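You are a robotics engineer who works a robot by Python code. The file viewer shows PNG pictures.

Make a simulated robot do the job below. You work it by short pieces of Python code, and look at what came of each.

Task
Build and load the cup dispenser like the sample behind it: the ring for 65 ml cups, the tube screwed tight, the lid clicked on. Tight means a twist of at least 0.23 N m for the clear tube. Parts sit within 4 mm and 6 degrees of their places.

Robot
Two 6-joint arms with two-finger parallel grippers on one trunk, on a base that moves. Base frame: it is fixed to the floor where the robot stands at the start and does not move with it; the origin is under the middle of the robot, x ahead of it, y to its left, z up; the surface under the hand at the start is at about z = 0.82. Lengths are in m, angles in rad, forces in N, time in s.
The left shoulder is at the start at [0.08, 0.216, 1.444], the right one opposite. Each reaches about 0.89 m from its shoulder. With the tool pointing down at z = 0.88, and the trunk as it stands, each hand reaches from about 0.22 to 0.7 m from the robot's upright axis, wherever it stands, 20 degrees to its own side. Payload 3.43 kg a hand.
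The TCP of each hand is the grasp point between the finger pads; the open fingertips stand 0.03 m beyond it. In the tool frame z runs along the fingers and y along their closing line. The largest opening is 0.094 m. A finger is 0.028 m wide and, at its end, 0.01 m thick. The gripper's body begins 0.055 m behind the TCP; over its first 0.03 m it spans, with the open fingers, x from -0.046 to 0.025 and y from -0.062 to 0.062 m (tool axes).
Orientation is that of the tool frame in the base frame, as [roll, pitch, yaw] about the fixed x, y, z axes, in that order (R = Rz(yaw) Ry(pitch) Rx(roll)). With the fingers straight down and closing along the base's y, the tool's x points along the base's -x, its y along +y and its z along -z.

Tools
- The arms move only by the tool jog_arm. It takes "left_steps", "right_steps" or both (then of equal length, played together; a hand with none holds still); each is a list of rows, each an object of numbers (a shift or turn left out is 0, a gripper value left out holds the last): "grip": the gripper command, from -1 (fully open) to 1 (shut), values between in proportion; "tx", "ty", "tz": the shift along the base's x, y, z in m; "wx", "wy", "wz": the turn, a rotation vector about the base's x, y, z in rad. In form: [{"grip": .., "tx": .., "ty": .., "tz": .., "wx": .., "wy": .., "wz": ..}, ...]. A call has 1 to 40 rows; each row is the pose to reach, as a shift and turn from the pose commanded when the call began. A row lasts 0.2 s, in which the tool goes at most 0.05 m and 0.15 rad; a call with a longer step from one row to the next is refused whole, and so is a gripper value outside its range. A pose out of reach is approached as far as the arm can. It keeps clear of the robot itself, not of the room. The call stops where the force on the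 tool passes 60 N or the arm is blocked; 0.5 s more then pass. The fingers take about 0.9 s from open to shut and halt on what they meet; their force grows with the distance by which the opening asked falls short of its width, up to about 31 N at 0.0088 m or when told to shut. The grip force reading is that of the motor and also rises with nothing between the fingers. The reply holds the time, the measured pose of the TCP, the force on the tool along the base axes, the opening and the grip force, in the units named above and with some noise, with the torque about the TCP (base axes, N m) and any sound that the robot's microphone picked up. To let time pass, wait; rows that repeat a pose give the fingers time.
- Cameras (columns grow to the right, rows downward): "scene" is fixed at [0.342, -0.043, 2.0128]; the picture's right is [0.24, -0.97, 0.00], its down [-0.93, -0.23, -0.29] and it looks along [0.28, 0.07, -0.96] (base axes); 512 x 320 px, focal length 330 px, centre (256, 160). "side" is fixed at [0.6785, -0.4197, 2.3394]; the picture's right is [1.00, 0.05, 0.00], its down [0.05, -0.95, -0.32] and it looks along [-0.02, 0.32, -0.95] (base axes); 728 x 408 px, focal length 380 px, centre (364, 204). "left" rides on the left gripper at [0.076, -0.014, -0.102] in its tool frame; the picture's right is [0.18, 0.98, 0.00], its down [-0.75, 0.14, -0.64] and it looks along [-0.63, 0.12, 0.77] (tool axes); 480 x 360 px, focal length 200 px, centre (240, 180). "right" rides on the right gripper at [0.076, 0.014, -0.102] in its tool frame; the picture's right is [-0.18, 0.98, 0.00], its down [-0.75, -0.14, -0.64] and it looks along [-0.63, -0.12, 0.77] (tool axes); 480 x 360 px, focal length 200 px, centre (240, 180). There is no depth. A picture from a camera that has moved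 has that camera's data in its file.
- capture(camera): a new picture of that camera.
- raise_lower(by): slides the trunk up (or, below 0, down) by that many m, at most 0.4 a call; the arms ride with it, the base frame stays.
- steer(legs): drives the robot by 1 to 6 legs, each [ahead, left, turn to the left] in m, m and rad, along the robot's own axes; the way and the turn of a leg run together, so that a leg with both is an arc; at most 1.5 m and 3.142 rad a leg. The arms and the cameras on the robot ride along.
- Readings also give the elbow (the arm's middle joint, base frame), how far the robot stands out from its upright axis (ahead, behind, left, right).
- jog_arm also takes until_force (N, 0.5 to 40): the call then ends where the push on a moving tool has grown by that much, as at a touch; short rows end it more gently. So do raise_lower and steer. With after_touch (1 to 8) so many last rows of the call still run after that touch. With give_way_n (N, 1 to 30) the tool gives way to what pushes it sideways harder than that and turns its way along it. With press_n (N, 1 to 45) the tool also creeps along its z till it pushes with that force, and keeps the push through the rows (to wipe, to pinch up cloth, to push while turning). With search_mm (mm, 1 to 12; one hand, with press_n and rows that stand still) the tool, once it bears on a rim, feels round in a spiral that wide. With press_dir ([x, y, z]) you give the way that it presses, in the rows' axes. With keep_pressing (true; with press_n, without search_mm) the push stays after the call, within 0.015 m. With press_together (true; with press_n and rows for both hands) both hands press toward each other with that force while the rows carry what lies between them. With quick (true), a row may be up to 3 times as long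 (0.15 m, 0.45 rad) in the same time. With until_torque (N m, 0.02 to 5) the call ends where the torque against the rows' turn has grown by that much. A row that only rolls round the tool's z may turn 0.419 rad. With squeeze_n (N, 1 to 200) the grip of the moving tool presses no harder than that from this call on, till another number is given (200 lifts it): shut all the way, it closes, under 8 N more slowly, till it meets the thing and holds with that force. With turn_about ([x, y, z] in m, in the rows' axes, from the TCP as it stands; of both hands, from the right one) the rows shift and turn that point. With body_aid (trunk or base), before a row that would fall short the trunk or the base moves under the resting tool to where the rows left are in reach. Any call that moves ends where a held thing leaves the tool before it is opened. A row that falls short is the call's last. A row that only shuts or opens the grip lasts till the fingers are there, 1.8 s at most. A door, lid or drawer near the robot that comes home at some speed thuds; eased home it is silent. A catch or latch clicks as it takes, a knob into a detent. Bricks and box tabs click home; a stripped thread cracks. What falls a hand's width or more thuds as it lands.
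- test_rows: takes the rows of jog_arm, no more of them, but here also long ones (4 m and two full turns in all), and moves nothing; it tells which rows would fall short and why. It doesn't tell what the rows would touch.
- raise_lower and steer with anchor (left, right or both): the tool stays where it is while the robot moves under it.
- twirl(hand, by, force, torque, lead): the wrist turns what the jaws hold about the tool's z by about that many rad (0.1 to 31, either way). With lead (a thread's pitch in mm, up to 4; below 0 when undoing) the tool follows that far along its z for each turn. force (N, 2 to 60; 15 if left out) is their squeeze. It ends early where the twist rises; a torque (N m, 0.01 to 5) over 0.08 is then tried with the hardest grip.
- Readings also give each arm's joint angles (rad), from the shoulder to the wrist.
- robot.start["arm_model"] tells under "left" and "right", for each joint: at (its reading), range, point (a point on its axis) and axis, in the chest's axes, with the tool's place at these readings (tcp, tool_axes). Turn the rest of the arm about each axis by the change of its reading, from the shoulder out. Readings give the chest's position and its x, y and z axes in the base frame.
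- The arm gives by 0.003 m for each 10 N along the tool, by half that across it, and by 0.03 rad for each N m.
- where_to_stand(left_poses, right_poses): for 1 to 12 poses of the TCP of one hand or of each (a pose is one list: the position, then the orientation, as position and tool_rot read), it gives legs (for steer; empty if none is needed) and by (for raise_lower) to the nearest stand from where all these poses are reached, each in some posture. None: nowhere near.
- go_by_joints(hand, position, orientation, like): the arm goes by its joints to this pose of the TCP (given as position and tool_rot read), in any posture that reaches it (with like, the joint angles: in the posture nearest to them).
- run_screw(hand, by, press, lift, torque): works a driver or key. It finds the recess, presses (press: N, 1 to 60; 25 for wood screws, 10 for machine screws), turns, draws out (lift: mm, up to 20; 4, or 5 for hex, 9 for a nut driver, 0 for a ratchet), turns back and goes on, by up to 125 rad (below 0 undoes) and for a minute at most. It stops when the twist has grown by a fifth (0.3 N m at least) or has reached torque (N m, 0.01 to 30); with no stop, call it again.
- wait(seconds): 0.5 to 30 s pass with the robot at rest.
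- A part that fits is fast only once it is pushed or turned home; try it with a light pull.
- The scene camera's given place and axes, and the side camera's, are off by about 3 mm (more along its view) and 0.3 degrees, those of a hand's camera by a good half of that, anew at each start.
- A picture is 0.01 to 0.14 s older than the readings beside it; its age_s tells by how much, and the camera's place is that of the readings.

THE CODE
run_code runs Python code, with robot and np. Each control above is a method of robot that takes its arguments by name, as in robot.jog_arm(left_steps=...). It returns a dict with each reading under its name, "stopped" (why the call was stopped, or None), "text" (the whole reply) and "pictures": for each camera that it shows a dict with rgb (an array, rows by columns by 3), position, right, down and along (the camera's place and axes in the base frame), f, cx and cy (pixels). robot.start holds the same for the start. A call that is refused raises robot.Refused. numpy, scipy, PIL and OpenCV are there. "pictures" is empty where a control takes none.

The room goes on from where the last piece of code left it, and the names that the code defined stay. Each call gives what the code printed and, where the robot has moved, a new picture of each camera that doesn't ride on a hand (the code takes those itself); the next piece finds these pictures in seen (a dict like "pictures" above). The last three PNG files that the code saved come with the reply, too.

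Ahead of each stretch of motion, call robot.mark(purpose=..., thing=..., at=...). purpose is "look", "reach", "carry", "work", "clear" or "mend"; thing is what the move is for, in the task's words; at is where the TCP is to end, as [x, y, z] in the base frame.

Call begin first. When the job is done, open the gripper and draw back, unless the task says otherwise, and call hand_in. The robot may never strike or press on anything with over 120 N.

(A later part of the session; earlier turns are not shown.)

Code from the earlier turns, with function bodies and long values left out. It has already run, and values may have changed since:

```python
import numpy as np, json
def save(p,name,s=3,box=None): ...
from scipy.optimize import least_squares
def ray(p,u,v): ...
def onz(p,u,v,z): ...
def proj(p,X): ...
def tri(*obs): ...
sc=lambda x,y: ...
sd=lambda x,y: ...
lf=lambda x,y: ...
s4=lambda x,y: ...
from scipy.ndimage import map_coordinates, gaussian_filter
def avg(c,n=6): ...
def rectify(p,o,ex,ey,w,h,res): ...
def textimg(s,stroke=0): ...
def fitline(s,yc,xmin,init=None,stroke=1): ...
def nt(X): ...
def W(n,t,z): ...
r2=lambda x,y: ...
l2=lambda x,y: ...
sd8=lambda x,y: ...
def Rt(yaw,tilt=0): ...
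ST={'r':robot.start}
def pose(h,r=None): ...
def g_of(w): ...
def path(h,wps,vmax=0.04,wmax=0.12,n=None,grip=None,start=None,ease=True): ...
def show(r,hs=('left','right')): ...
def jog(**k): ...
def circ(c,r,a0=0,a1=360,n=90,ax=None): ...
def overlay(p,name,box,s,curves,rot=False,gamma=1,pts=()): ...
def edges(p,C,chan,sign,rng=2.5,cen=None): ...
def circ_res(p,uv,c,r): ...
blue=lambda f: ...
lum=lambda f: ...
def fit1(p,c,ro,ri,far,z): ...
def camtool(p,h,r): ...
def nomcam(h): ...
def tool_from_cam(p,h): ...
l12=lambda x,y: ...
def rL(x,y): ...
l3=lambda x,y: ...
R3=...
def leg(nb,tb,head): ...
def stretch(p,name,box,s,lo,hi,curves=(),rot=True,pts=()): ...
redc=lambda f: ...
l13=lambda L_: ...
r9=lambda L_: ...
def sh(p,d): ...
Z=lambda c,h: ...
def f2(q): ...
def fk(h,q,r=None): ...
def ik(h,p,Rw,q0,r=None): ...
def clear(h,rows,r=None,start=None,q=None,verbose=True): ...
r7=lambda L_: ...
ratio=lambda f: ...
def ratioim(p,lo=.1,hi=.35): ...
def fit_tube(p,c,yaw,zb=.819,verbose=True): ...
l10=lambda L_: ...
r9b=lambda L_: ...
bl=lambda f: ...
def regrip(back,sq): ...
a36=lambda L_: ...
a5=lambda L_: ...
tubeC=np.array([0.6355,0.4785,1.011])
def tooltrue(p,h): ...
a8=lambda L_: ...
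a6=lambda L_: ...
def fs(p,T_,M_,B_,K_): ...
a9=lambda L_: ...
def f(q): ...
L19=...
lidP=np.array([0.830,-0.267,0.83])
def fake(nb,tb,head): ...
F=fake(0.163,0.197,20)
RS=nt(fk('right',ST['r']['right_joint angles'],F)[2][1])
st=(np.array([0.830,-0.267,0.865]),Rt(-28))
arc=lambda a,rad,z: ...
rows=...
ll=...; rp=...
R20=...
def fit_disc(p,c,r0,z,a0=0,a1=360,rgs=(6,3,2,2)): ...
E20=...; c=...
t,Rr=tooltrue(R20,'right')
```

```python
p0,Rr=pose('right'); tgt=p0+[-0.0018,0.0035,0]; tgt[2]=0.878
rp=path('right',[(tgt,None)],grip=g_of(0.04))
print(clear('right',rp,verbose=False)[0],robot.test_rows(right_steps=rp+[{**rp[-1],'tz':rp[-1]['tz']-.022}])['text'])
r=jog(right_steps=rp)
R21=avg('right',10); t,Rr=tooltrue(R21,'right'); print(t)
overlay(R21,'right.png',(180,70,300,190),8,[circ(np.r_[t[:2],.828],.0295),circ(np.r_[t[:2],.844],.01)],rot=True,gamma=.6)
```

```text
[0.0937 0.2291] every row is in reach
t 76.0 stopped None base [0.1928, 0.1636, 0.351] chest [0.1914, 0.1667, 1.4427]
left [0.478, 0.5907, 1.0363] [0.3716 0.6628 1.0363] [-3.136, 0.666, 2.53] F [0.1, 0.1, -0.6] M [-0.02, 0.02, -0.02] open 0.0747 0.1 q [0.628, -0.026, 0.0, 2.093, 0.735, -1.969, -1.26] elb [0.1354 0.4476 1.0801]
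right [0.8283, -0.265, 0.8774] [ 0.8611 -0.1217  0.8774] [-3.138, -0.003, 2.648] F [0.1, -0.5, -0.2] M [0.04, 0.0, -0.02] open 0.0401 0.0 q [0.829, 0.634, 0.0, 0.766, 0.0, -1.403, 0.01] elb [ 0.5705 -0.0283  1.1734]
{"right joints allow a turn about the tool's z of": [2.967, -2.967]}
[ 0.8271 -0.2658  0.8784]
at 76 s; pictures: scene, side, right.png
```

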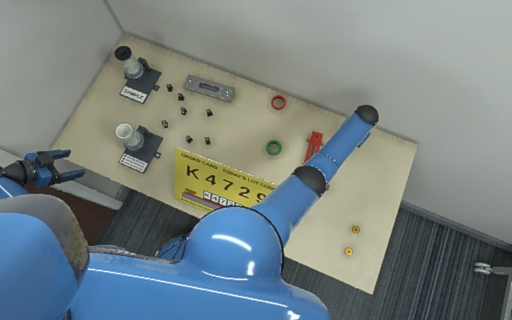

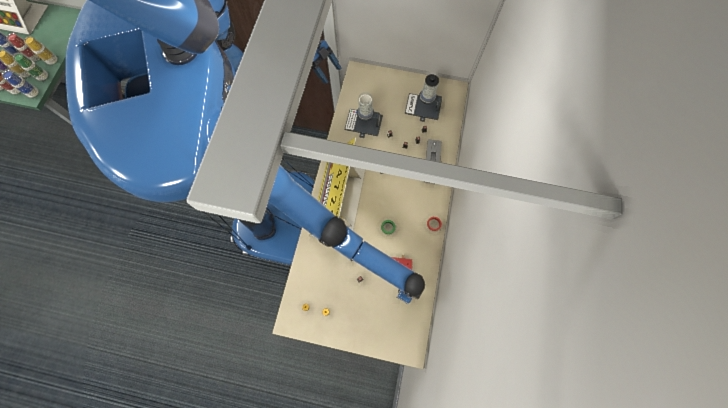

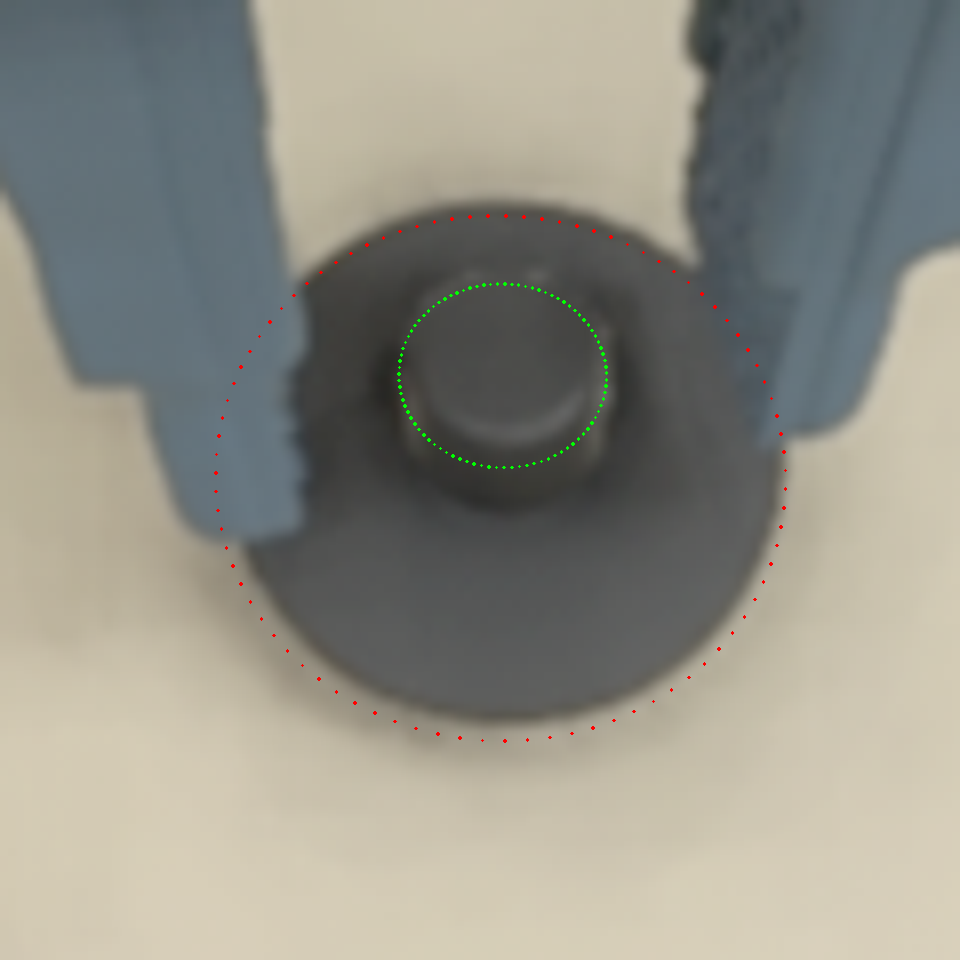

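```python
c=np.r_[t[:2]+[0.002,-0.001],.827]
for rg in (4,2.5,2):
    Ef=edges(R21,circ(c,.0295,-28-40,-28+40,20),lum,1,rg,c); En=edges(R21,circ(c-[0,0,.002],.0295,152-75,152+75,35),lum,1,rg,c)
    f=lambda q:np.r_[circ_res(R21,Ef,q[:3],q[3]),circ_res(R21,En,q[:3]-[0,0,.002],q[3]),circ_res(sh(R20,np.r_[q[4:6],0]),E20,q[:3]-[0,0,.001],q[3]-.0002)*.7,q[4:6]/.0012*.3]
    s=least_squares(f,np.r_[c,.0295,0,0],x_scale=.001,loss='soft_l1',f_scale=.3); c=s.x[:3]
print(s.x,np.std(s.fun),'in tool',Rr.T@(c-t))
d=c-t; d[2]=c[2]+0.0315-t[2]; print(d)
assert abs(d[0])<.005 and abs(d[1])<.005 and -0.027<d[2]<-0.012
rows=[dict(tx=d[0],ty=d[1],tz=d[2]*k,grip=g_of(0.032)) for k in (0.3,0.65,0.9,1)]
r=jog(right_steps=rows,until_force=5)
r=jog(right_steps=[dict(grip=1)],squeeze_n=25)
R22=avg('right',10); t,Rr=tooltrue(R22,'right'); print(t)
overlay(R22,'right.png',(180,70,300,190),8,[circ(np.r_[t[:2],c[2]],s.x[3])],rot=True,gamma=.6)
```

```text
[ 0.8293 -0.2681  0.8259  0.0299  0.0014 -0.001 ] 0.14477358584657804 in tool [-0.0033 -0.0009  0.0525]
[ 0.0022 -0.0023 -0.021 ]
t 77.3 stopped None base [0.1927, 0.1636, 0.351] chest [0.1914, 0.1654, 1.4439]
left [0.4778, 0.5926, 1.0374] [0.3711 0.6646 1.0374] [-3.136, 0.666, 2.53] F [0.1, 0.4, -0.6] M [-0.03, 0.01, 0.01] open 0.0747 0.0 q [0.628, -0.026, 0.0, 2.093, 0.735, -1.969, -1.26] elb [0.1354 0.4476 1.0801]
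right [0.8303, -0.2694, 0.8602] [ 0.8638 -0.1257  0.8602] [3.142, 0.0, 2.65] F [-0.4, 0.3, 3.7] M [0.0, -0.06, 0.02] open 0.0319 0.1 q [0.834, 0.691, 0.0, 0.6, 0.0, -1.292, 0.007] elb [ 0.5818 -0.0347  1.1873]
{"right joints allow a turn about the tool's z of": [2.967, -2.967]}
t 78.5 stopped None base [0.1928, 0.1637, 0.351] chest [0.1917, 0.1655, 1.4438]
left [0.4779, 0.5926, 1.0373] [0.3712 0.6646 1.0373] [-3.136, 0.666, 2.53] F [-0.9, 0.8, -0.1] M [0.04, 0.03, 0.01] open 0.0747 0.2 q [0.628, -0.026, 0.0, 2.093, 0.735, -1.969, -1.26] elb [0.1354 0.4476 1.0801]
right [0.8305, -0.2691, 0.8603] [ 0.864  -0.1253  0.8603] [3.142, 0.002, 2.65] F [1.1, 1.5, 4.9] M [0.06, 0.02, 0.0] open 0.0185 23.2 q [0.834, 0.684, 0.0, 0.613, 0.0, -1.295, 0.007] elb [ 0.5833 -0.034   1.1874]
{'left_mean force': [-0.1, -0.11, 0.23], 'right_mean force': [-0.26, -0.07, 4.41], "right joints allow a turn about the tool's z of": [2.967, -2.967]}
[ 0.8284 -0.2676  0.86  ]
at 79 s; pictures: scene, side, right.png
```

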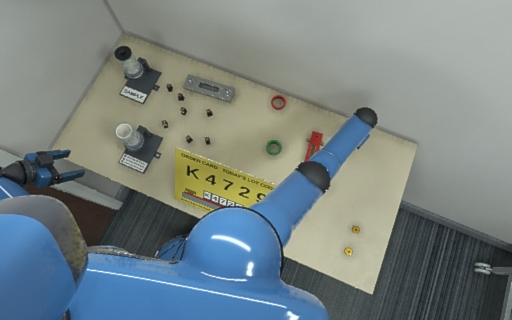

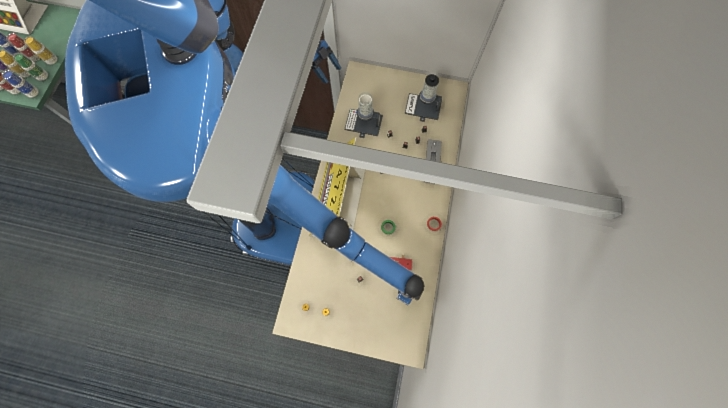

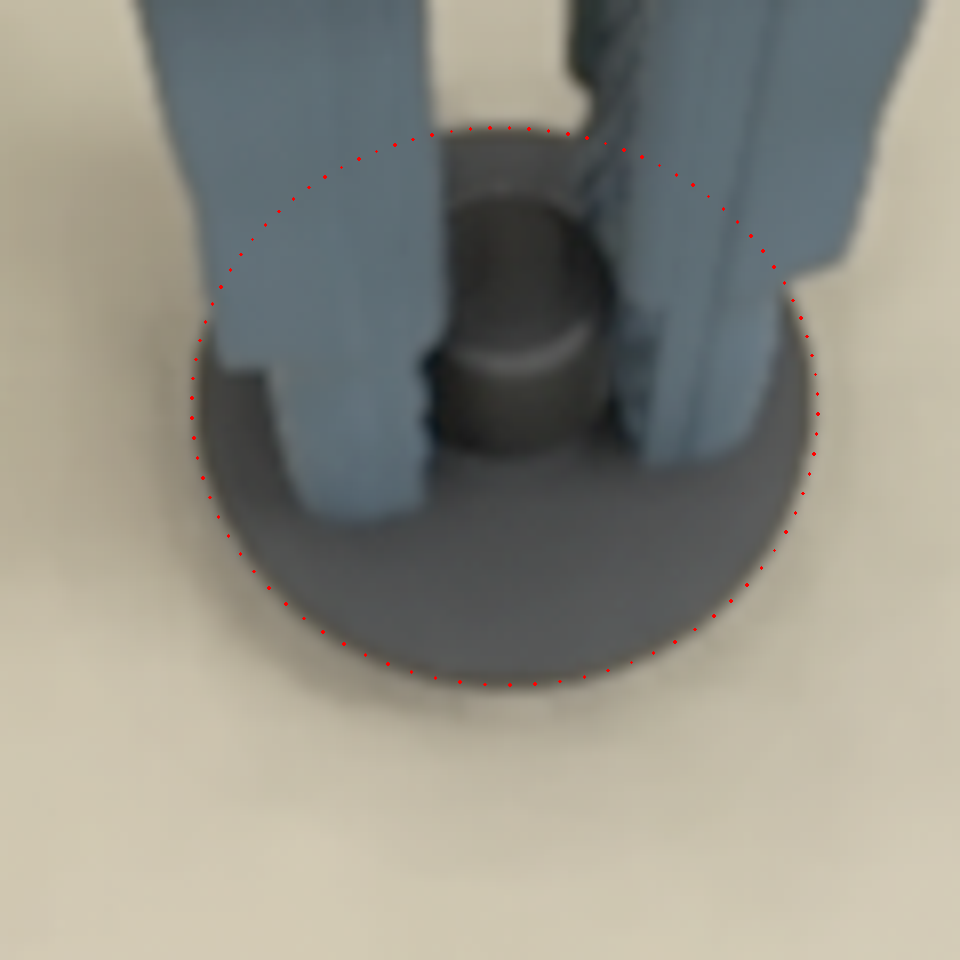

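```python
RS=nt(fk('right',ST['r']['right_joint angles'])[2][1]); print(RS)
hovL=np.array([0.6345,0.479,1.061])
rp=path('right',[(arc(-17,.552,.895),Rt(-27)),(arc(-8,.565,.965),Rt(-18)),(arc(8,.568,1.015),Rt(-2)),(arc(28,.57,1.05),Rt(18)),(arc(52,.57,1.068),Rt(40)),(hovL,Rt(52))],vmax=0.04)
rp=[dict(tz=0.004)]+rp
print(clear('right',rp,verbose=False)); t=robot.test_rows(right_steps=rp)['text']; print(len(rp),t)
if t.startswith('every'):
    robot.mark(purpose='carry',thing='lid',at=[0.6345,0.479,1.045])
    r=jog(right_steps=rp)
    R23=avg('right',10);L21=avg('left',10)
    overlay(R23,'right.png',(180,60,300,190),8,[circ(tubeC,.03)],rot=True,gamma=.6); overlay(L21,'left.png',(190,150,255,205),18,[],rot=True,gamma=.8)
```

```text
[0.3371 0.0474 1.4441]
(array([0.0884, 0.1356]), array([-0.6806,  0.6942,  0.    ,  1.2352,  0.0007, -1.9295,  0.1221]))
26 every row is in reach
t 84.3 stopped None base [0.1928, 0.1636, 0.351] chest [0.1926, 0.1654, 1.4432]
left [0.4791, 0.5905, 1.038] [0.3728 0.6628 1.038 ] [-3.137, 0.665, 2.53] F [-0.3, -0.3, 0.3] M [0.01, 0.0, -0.01] open 0.0747 0.0 q [0.628, -0.026, 0.0, 2.093, 0.735, -1.969, -1.26] elb [0.1354 0.4476 1.0801]
right [0.6327, 0.4803, 1.0579] [0.5427 0.58   1.0579] [-3.142, -0.009, -2.24] F [1.3, 0.5, -0.4] M [0.01, -0.04, -0.01] open 0.0185 22.9 q [-0.684, 0.696, 0.0, 1.223, 0.002, -1.929, 0.131] elb [0.432  0.2946 1.1897]
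{"right joints allow a turn about the tool's z of": [2.793, -3.142]}
at 84 s; pictures: scene, side, right.png, left.png
```

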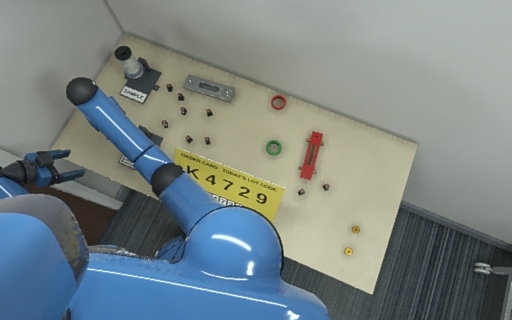

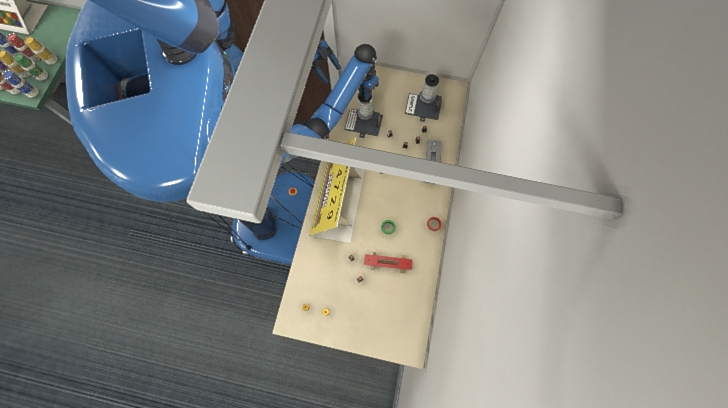

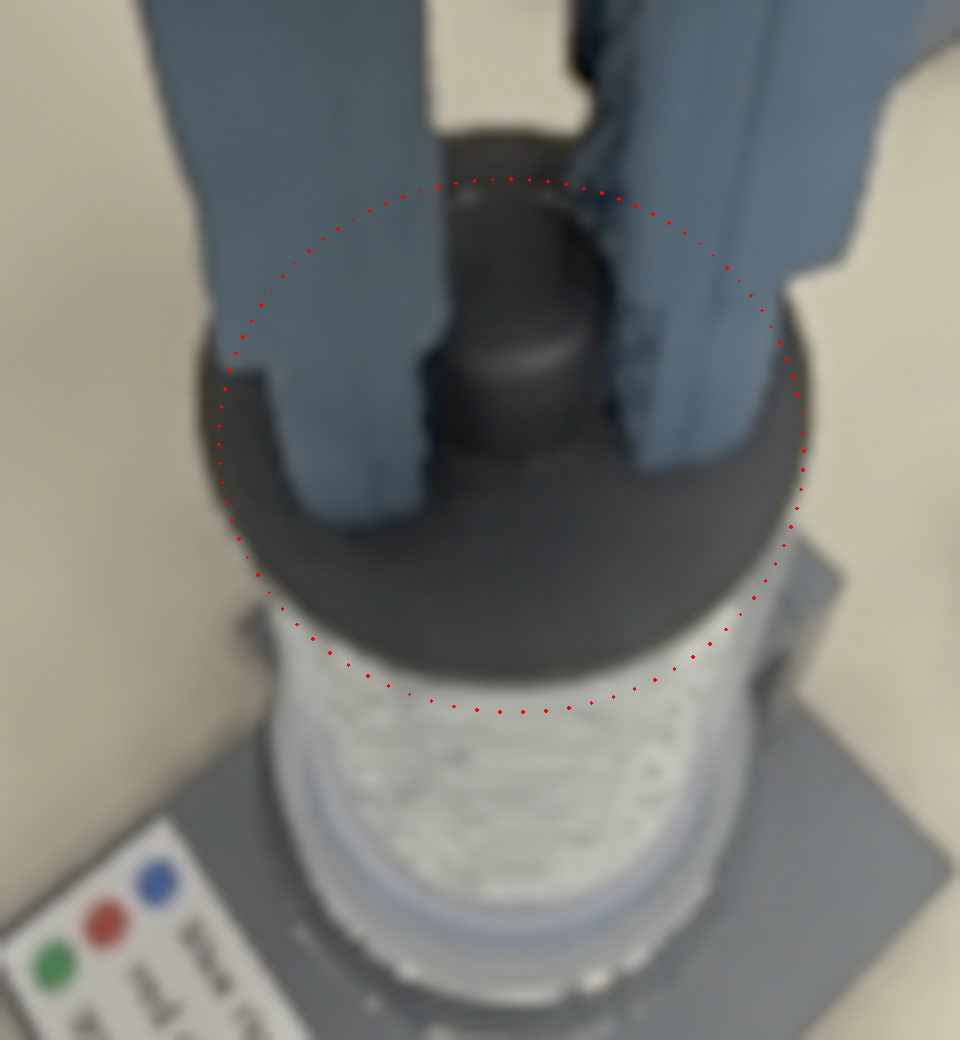

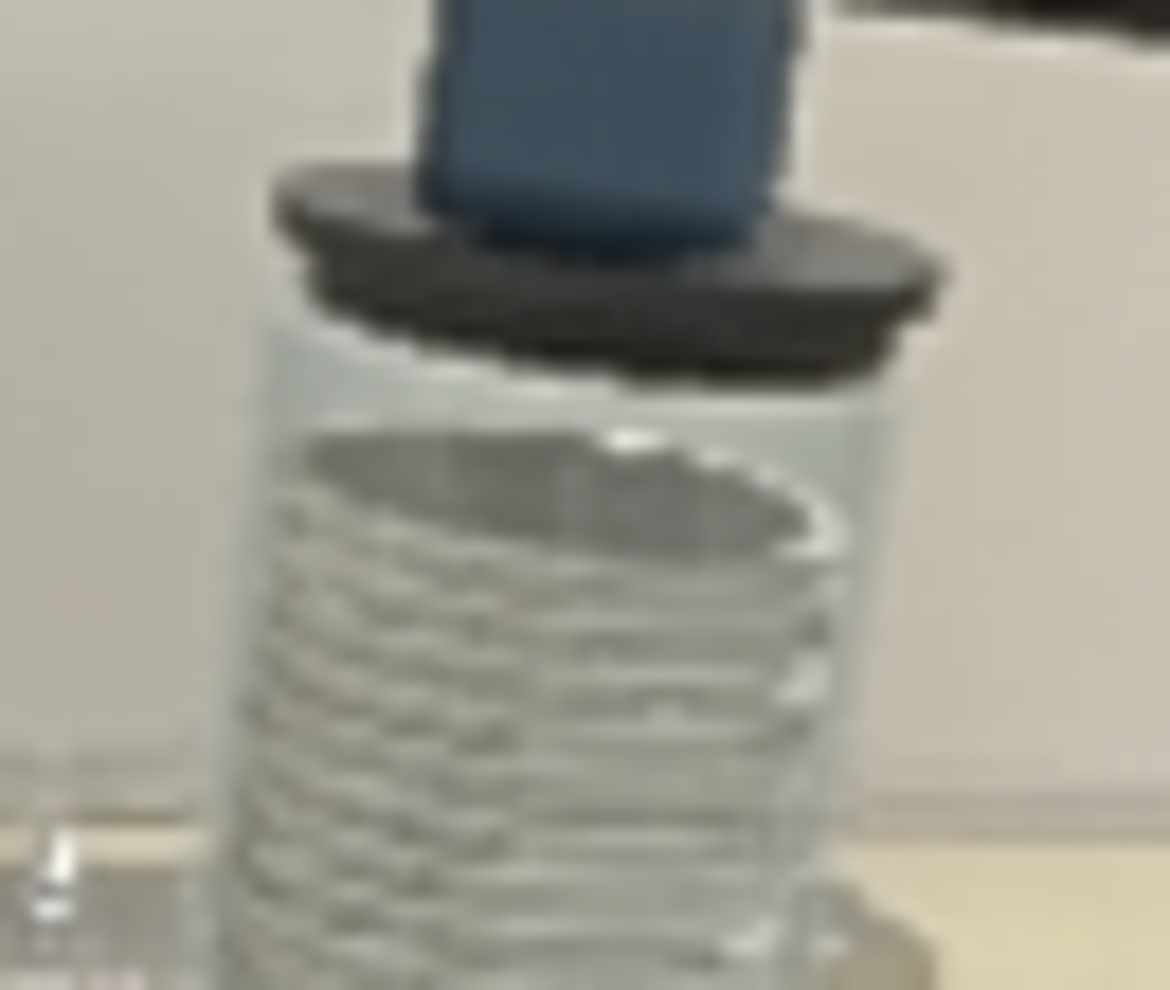

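```python
def sil(p,uv,c,r):
    out=[]
    for a,b in uv:
        o_,d_=ray(p,a,b); dh=d_[:2]/np.linalg.norm(d_[:2]); v=c[:2]-o_[:2]; out.append((abs(v[0]*dh[1]-v[1]*dh[0])-r)/np.linalg.norm(v)*200*np.linalg.norm(d_[:2]))
    return np.array(out)
a18=lambda L_:np.array([(255-x/18,205-y/18) for x,y in L_]); a8r=lambda L_:np.array([(300-x/8,190-y/8) for x,y in L_])
# tube silhouette in the left picture by colour, row by row
im=gaussian_filter((L21['f32'][...,0]-L21['f32'][...,2])/(L21['f32'].mean(2)+1),0.5); Ts_=[]
for y in range(440,800,36):
    for x0,sg in [(262-(y-315)*0.105,-1),(903-(y-400)*0.17,1)]:
        xs=np.linspace(x0-45,x0+45,61); uv=a18([(x,y) for x in xs]); v=np.gradient(map_coordinates(im,[uv[:,1]-.5,uv[:,0]-.5],order=3))*sg; Ts_.append(uv[np.argmax(v)])
Ts_=np.array(Ts_)
Ld=a18([(271,200),(946,277)]); Lp=a18([(305,275),(899,340)])
t,Rr=tooltrue(R23,'right'); c=t+Rr@[0,0,.032]
El=np.r_[edges(R23,circ(c,.0297,232-62,232+62,30),lum,1,2.5,c),edges(R23,circ(c,.0297,52+65,52+110,10),lum,1,2.5,c),edges(R23,circ(c,.0297,52-110,52-75,10),lum,1,2.5,c),edges(R23,circ(c,.0297,52-8,52+18,6),lum,1,2.5,c)]
Rsk=a8r([(272,730),(285,820),(320,905),(400,978),(510,1003),(600,990),(700,905),(738,810),(752,720)])
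Rs=a8r([(268,610),(276,670),(787,560),(768,630)])
def f(q):
    cl=q[:3]; ct=np.r_[q[3:5],.906]; A_=sh(L21,np.r_[q[5:7],0]); rl=q[7]
    return np.r_[circ_res(R23,El,cl,rl)*.6,circ_res(R23,Rsk,np.r_[q[3:5],q[9]],.0352),sil(R23,Rs,ct,.0301)*.5,sil(A_,Ts_,ct,.0301)*.6,sil(A_,Ld,cl,rl+q[10]),sil(A_,Lp,cl,q[8]),q[5:7]/.003*.3,(q[9]-.906)/.001*.3,(rl-.0298)/.0005*.3,(cl[2]-c[2])/.001*.3]
s=least_squares(f,np.r_[c,.6355,.4785,0,0,.0298,.027,.906,0],x_scale=.001,loss='soft_l1',f_scale=.4); q=s.x
print(q,np.std(s.fun),'tool',t); off=q[3:5]-q[:2]; print('off',off,'lid in tool',Rr.T@(q[:3]-t))
overlay(R23,'right.png',(180,60,300,190),8,[circ(q[:3],q[7]),circ(np.r_[q[3:5],q[9]],.0352),circ(np.r_[q[3:5],1.011],.0301)],rot=True,gamma=.6)
overlay(sh(L21,np.r_[q[5:7],0]),'left.png',(190,150,255,205),18,[circ(q[:3],q[7]),circ(np.r_[q[3:5],1.011],.0301)],rot=True,gamma=.8,pts=Ts_)
```

```text
[ 0.6323  0.477   1.0258  0.6354  0.4767 -0.0059  0.0009  0.0293  0.0267
  0.9074  0.0009] 0.41852767612914643 tool [0.6335 0.4781 1.0579]
off [ 0.0031 -0.0003] lid in tool [0.0013 0.0003 0.0321]
at 84 s; pictures: right.png, left.png
```

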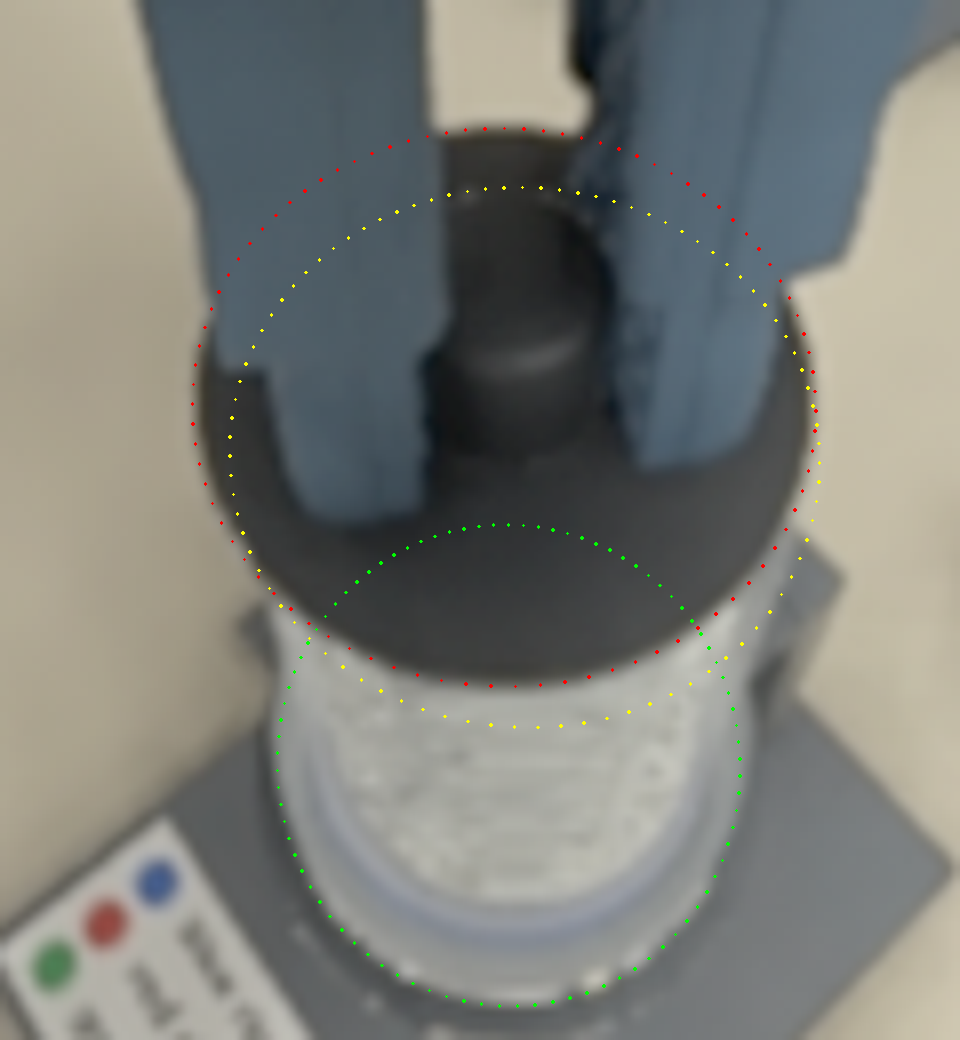

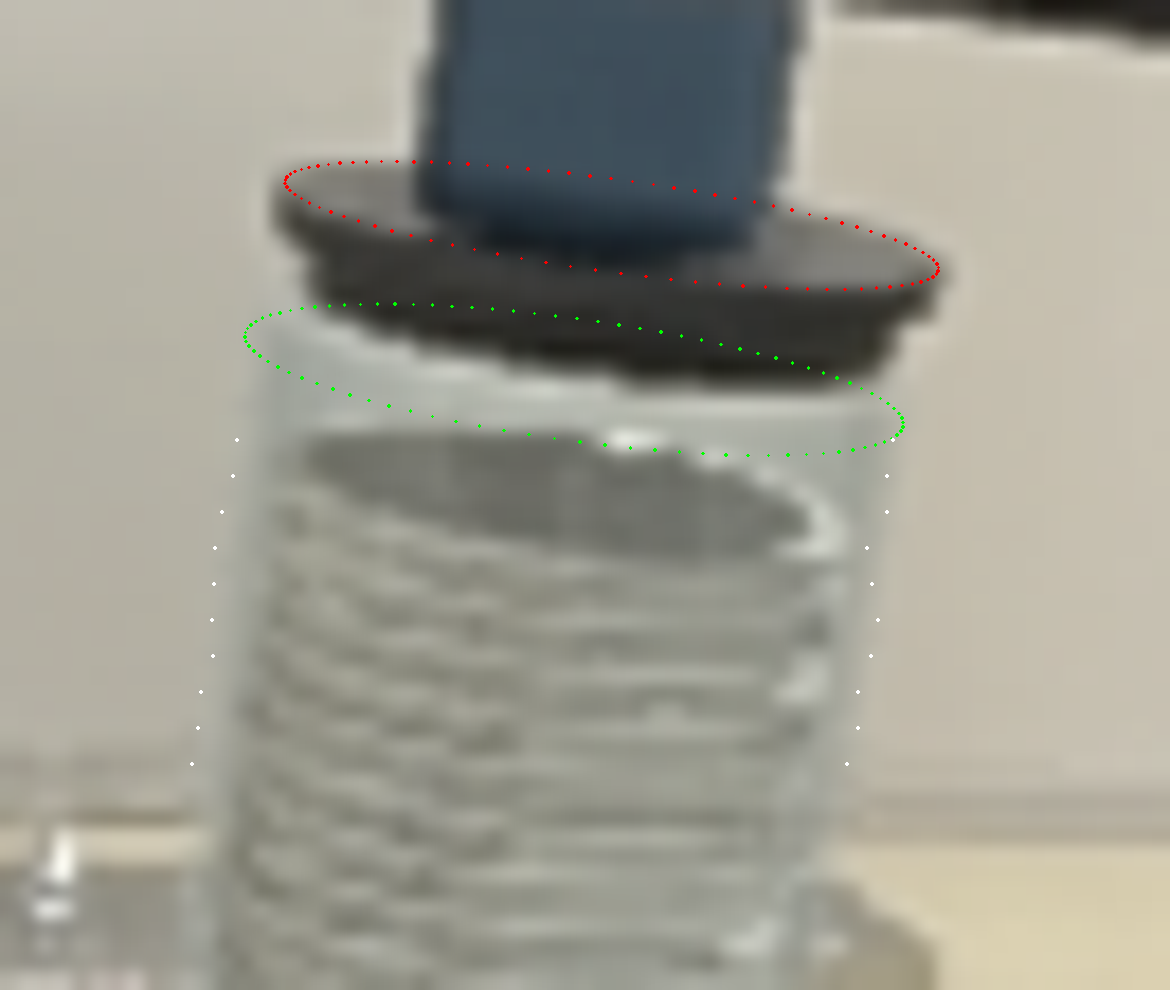

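```python
p0,Rr=pose('right'); w=np.cross(Rr[:,2],[0,0,-1])*0.7; print(w)
rows=[dict(tx=0.0029,ty=-0.0003,tz=z,wx=float(w[0]),wy=float(w[1])) for z in (0,-0.002,-0.004,-0.006,-0.008,-0.010,-0.012,-0.014)]
r=jog(right_steps=rows,until_force=5); print([l for l in r['text'].split('\n') if not l.startswith(('left','right','chest'))])
R24=avg('right',8);L22=avg('left',10)
overlay(R24,'right.png',(180,60,300,190),6,[],rot=True,gamma=.6); overlay(L22,'left.png',(190,150,255,205),16,[],rot=True,gamma=.8)
```

```text
[ 0.0048 -0.0041  0.    ]
t 86.1 stopped stopped in row 6 (right hand): the force on the tool changed by as much as was asked; the commanded pose now lies on the row's line, as far along as the tool got base [0.1927, 0.1636, 0.351] chest [0.1918, 0.1656, 1.4437]
left [0.4773, 0.5916, 1.0381] [0.3708 0.6636 1.0381] [-3.136, 0.668, 2.531] F [1.1, -0.7, 0.0] M [-0.02, -0.04, -0.03] open 0.0747 0.1 q [0.628, -0.026, 0.0, 2.093, 0.735, -1.969, -1.26] elb [0.1354 0.4476 1.0801]
right [0.635, 0.4807, 1.0513] [0.5449 0.5808 1.0513] [3.138, 0.0, -2.229] F [-2.8, -1.3, 1.3] M [-0.08, 0.1, 0.05] open 0.0185 23.1 q [-0.677, 0.691, 0.0, 1.213, 0.003, -1.904, 0.115] elb [0.4311 0.2867 1.1922]
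{"right joints allow a turn about the tool's z of": [2.793, -2.967], 'stopped in row 6 (right hand)': "the force on the tool changed by as much as was asked; the commanded pose now lies on the row's line, as far along as the tool got"}
['clock: 86.1', 'trunk travel left (down, up): [-0.775, 0.065]', 'robot x, y, heading: [0.1927, 0.1636, 0.351]', 'stands out: [0.578, 0.387, 0.469, 0.37]', "stopped in row 6 (right hand): the force on the tool changed by as much as was asked; the commanded pose now lies on the row's line, as far along as the tool got"]
at 86 s; pictures: scene, side, right.png, left.png
```

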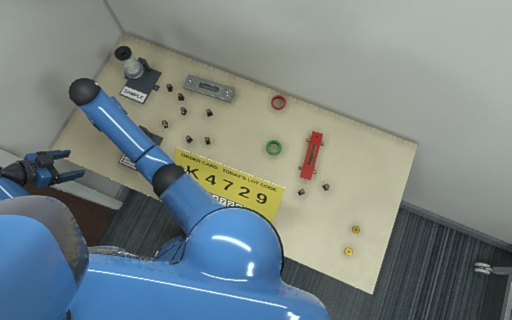

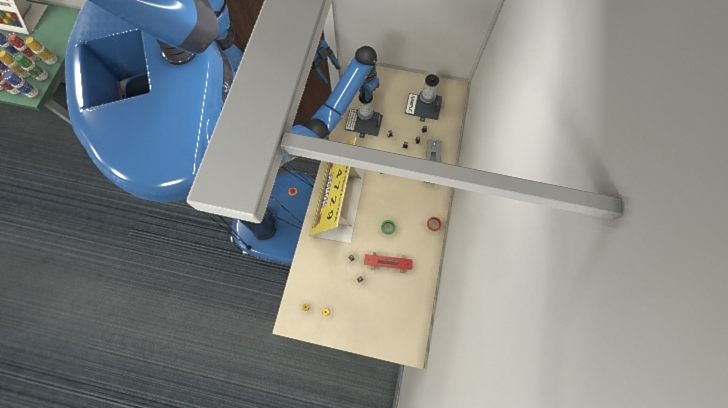

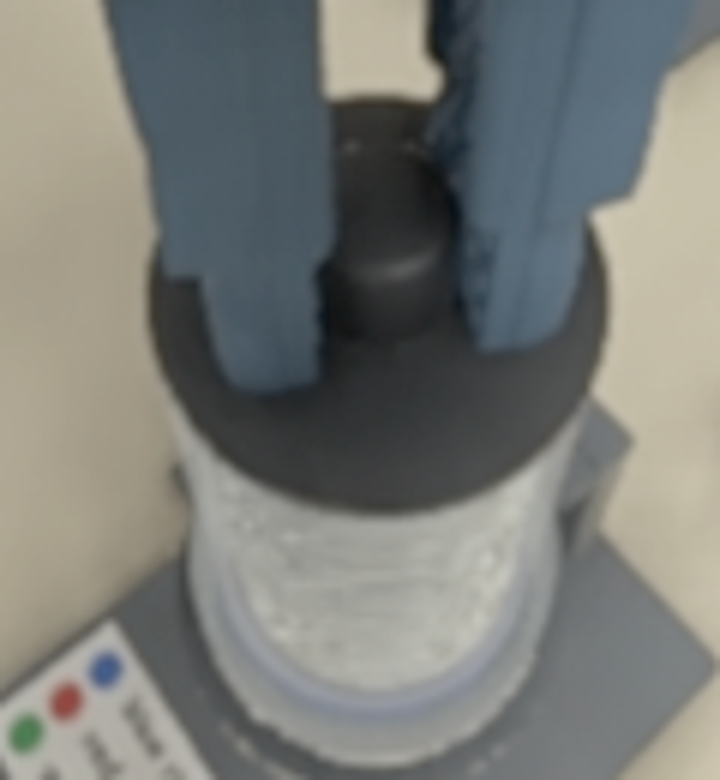

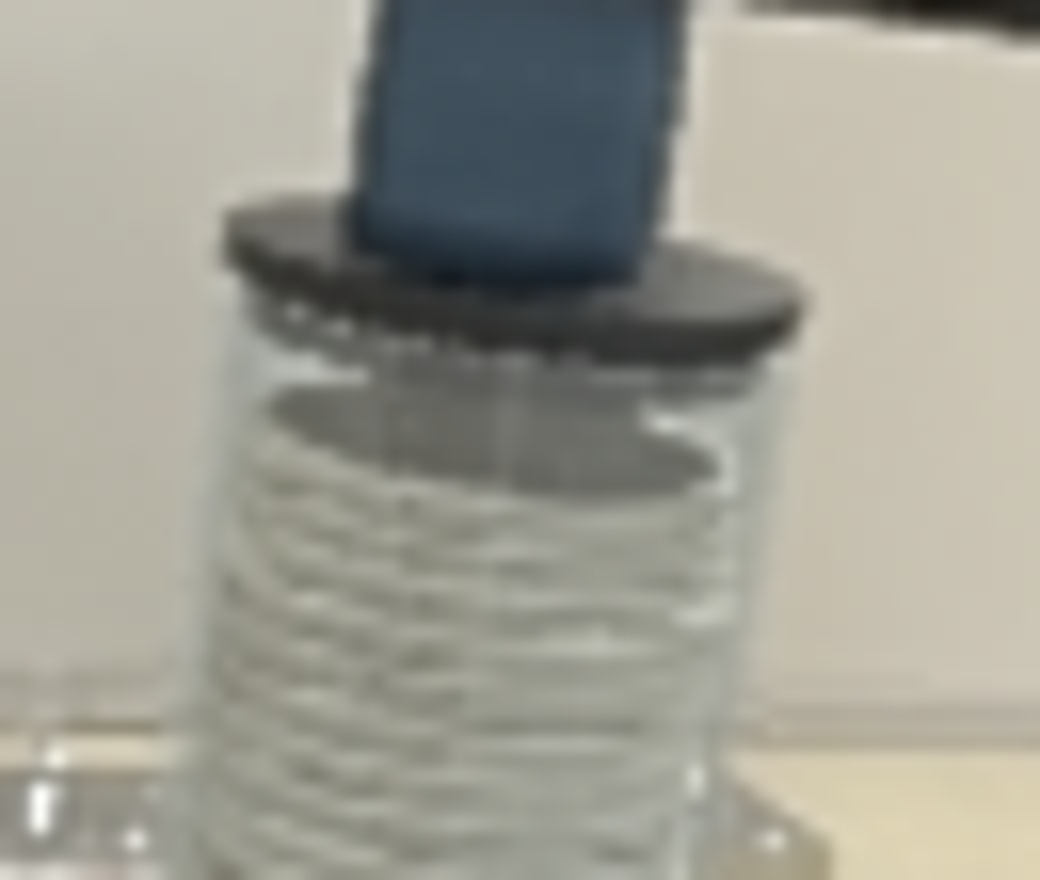

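```python
p0,_=pose('right'); robot.mark(purpose='work',thing='lid (press it until it clicks)',at=(p0+[0,0,-0.003]).tolist())
rows=[dict(tx=-0.0004,ty=-0.0002)]*8
r=jog(right_steps=rows,press_n=20); print(r['text'])
L23=avg('left',10); overlay(L23,'left.png',(190,150,255,205),16,[],rot=True,gamma=.8)
```

```text
t 87.8 stopped None base [0.1927, 0.1636, 0.351] chest [0.1886, 0.162, 1.4437]
left [0.4745, 0.5895, 1.038] [0.3684 0.661  1.038 ] [-3.14, 0.668, 2.529] F [0.2, 0.1, -0.1] M [0.0, 0.0, 0.0] open 0.0747 0.1 q [0.628, -0.026, 0.0, 2.093, 0.735, -1.969, -1.26] elb [0.1354 0.4476 1.0801]
right [0.6356, 0.4797, 1.051] [0.5457 0.5799 1.051 ] [3.14, 0.005, -2.229] F [-3.9, -3.0, 18.6] M [-0.17, 0.13, 0.0] open 0.0185 22.8 q [-0.677, 0.693, 0.0, 1.201, 0.003, -1.892, 0.115] elb [0.4328 0.2898 1.1872]
{'left_mean force': [-0.04, 0.06, -0.07], 'right_mean force': [-3.77, -3.33, 18.12], "right joints allow a turn about the tool's z of": [2.793, -2.967], 'heard': 'snap'}
clock: 87.8
left_position: [0.4745, 0.5895, 1.038]
left_tool_rot: [-3.14, 0.668, 2.529]
left_contact_force: [0.2, 0.1, -0.1]
left_mean force: [-0.04, 0.06, -0.07]
left_torque: [0.0, 0.0, 0.0]
left_opening: 0.0747
left_grasp_force: 0.1
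left_joint angles: [0.628, -0.026, 0.0, 2.093, 0.735, -1.969, -1.26]
left_elbow: [0.2089, 0.4184, 1.0801]
right_position: [0.6356, 0.4797, 1.051]
right_tool_rot: [3.14, 0.005, -2.229]
right_contact_force: [-3.9, -3.0, 18.6]
right_mean force: [-3.77, -3.33, 18.12]
right_torque: [-0.17, 0.13, 0.0]
right_opening: 0.0185
right_grasp_force: 22.8
right_joint angles: [-0.677, 0.693, 0.0, 1.201, 0.003, -1.892, 0.115]
right_elbow: [0.4754, 0.2127, 1.1872]
right joints allow a turn about the tool's z of: [2.793, -2.967]
trunk travel left (down, up): [-0.775, 0.065]
robot x, y, heading: [0.1927, 0.1636, 0.351]
stands out: [0.577, 0.387, 0.468, 0.37]
chest position: [0.1886, 0.162, 1.4437]
chest axes: [[0.9399, 0.3416, 0.0026], [-0.3416, 0.9399, 0.0008], [-0.0021, -0.0016, 1.0]]
heard: snap
at 88 s; pictures: scene, side, left.png
```

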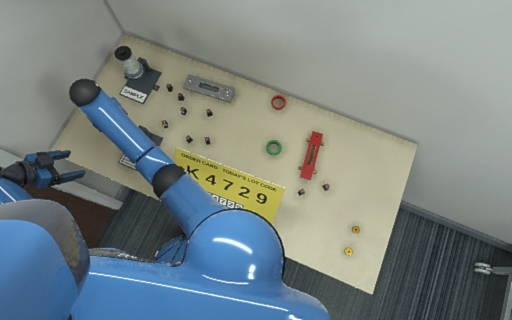

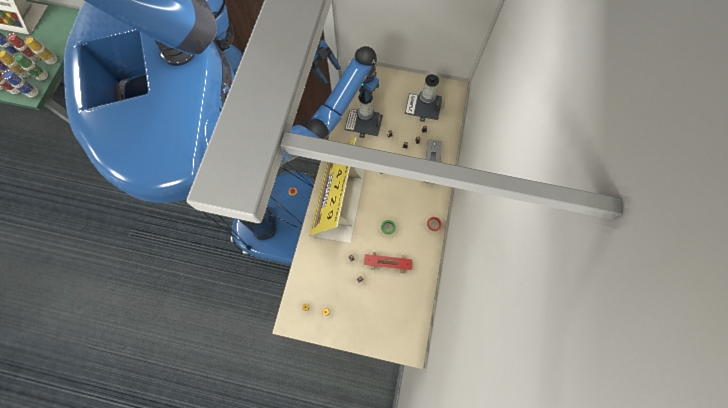

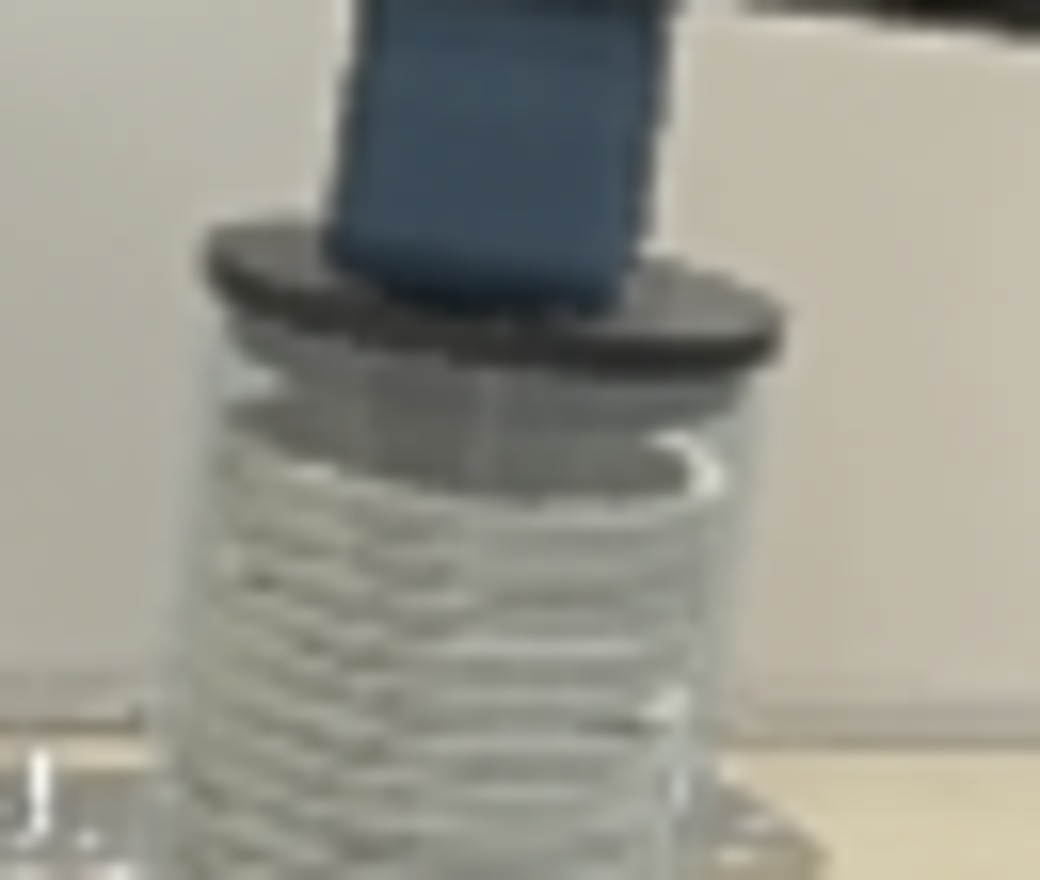

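```python
robot.mark(purpose='work',thing='lid (light pull to check)',at=(pose('right')[0]+[0,0,0.001]).tolist())
r=jog(right_steps=[dict(tz=0.003),dict(tz=0.0055),dict(tz=0.006),dict(tz=0.006),dict(tz=0.006)])
L24=avg('left',10); overlay(L24,'left.png',(190,150,255,205),16,[],rot=True,gamma=.8)
```

```text
t 88.9 stopped None base [0.1927, 0.1636, 0.351] chest [0.1902, 0.164, 1.4437]
left [0.4758, 0.5902, 1.0381] [0.3696 0.6619 1.0381] [-3.138, 0.668, 2.529] F [0.7, -0.3, 0.2] M [-0.01, 0.02, 0.02] open 0.0747 0.0 q [0.628, -0.026, 0.0, 2.093, 0.735, -1.969, -1.26] elb [0.1354 0.4476 1.0801]
right [0.6357, 0.4798, 1.0511] [0.5458 0.58   1.0511] [3.14, 0.002, -2.228] F [-5.6, -2.2, 7.6] M [-0.09, 0.11, 0.0] open 0.0185 23.2 q [-0.677, 0.689, 0.0, 1.21, 0.003, -1.897, 0.115] elb [0.4336 0.2908 1.1887]
{'left_mean force': [-0.31, -0.4, 0.1], 'right_mean force': [-4.49, -2.61, 7.84], "right joints allow a turn about the tool's z of": [2.793, -2.967]}
at 89 s; pictures: scene, side, left.png
```

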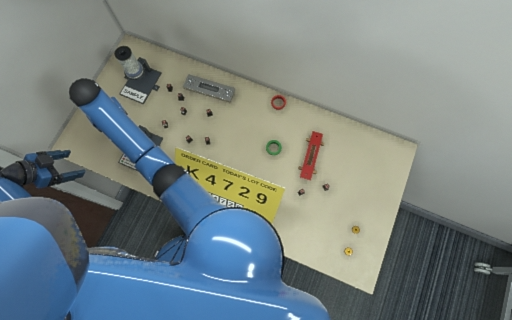

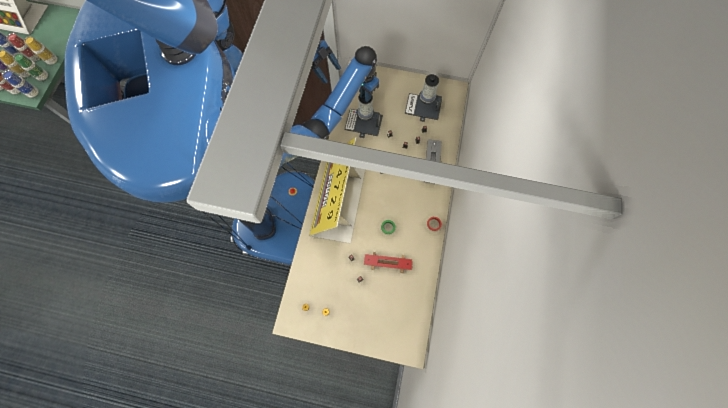

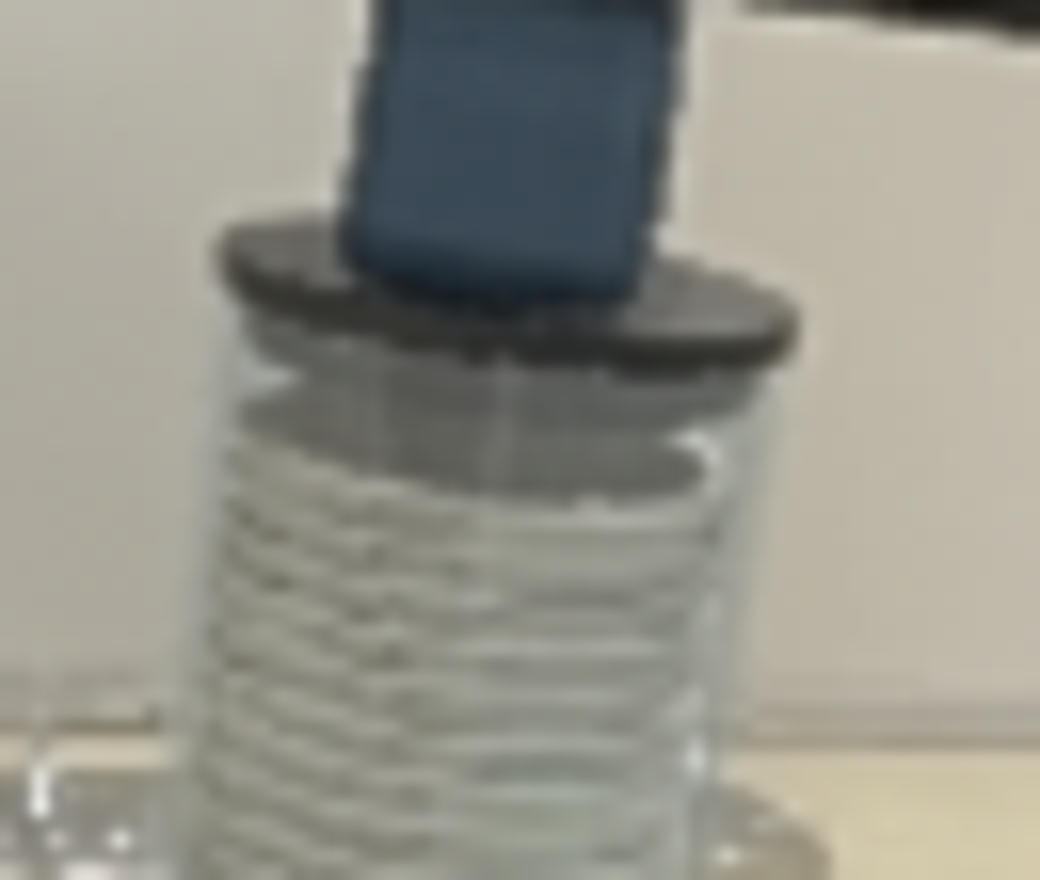

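```python
sft=dict(tx=-0.0008,ty=-0.0005)
r=jog(right_steps=[dict(tz=0.003,**sft),dict(tz=0.0055,**sft),dict(tz=0.006,**sft),dict(tz=0.006,**sft),dict(tz=0.006,**sft)])
L25=avg('left',10); overlay(L25,'left.png',(190,150,255,205),16,[],rot=True,gamma=.8)
```

```text
t 90.0 stopped None base [0.1927, 0.1637, 0.351] chest [0.191, 0.1668, 1.4435]
left [0.4784, 0.5915, 1.0381] [0.3719 0.6636 1.0381] [-3.136, 0.668, 2.53] F [0.4, 0.1, 0.9] M [-0.04, -0.01, -0.01] open 0.0747 0.0 q [0.628, -0.026, 0.0, 2.094, 0.735, -1.969, -1.258] elb [0.1372 0.4479 1.0777]
right [0.6358, 0.4798, 1.0511] [0.5459 0.5801 1.0511] [3.14, 0.0, -2.228] F [-4.6, 0.5, -4.9] M [0.04, -0.01, 0.01] open 0.0185 22.8 q [-0.677, 0.686, 0.0, 1.22, 0.003, -1.904, 0.115] elb [0.4319 0.2896 1.1859]
{'left_mean force': [0.44, -0.31, 0.52], 'right_mean force': [-4.28, 1.18, -4.89], "right joints allow a turn about the tool's z of": [2.793, -2.967]}
at 90 s; pictures: scene, side, left.png
```

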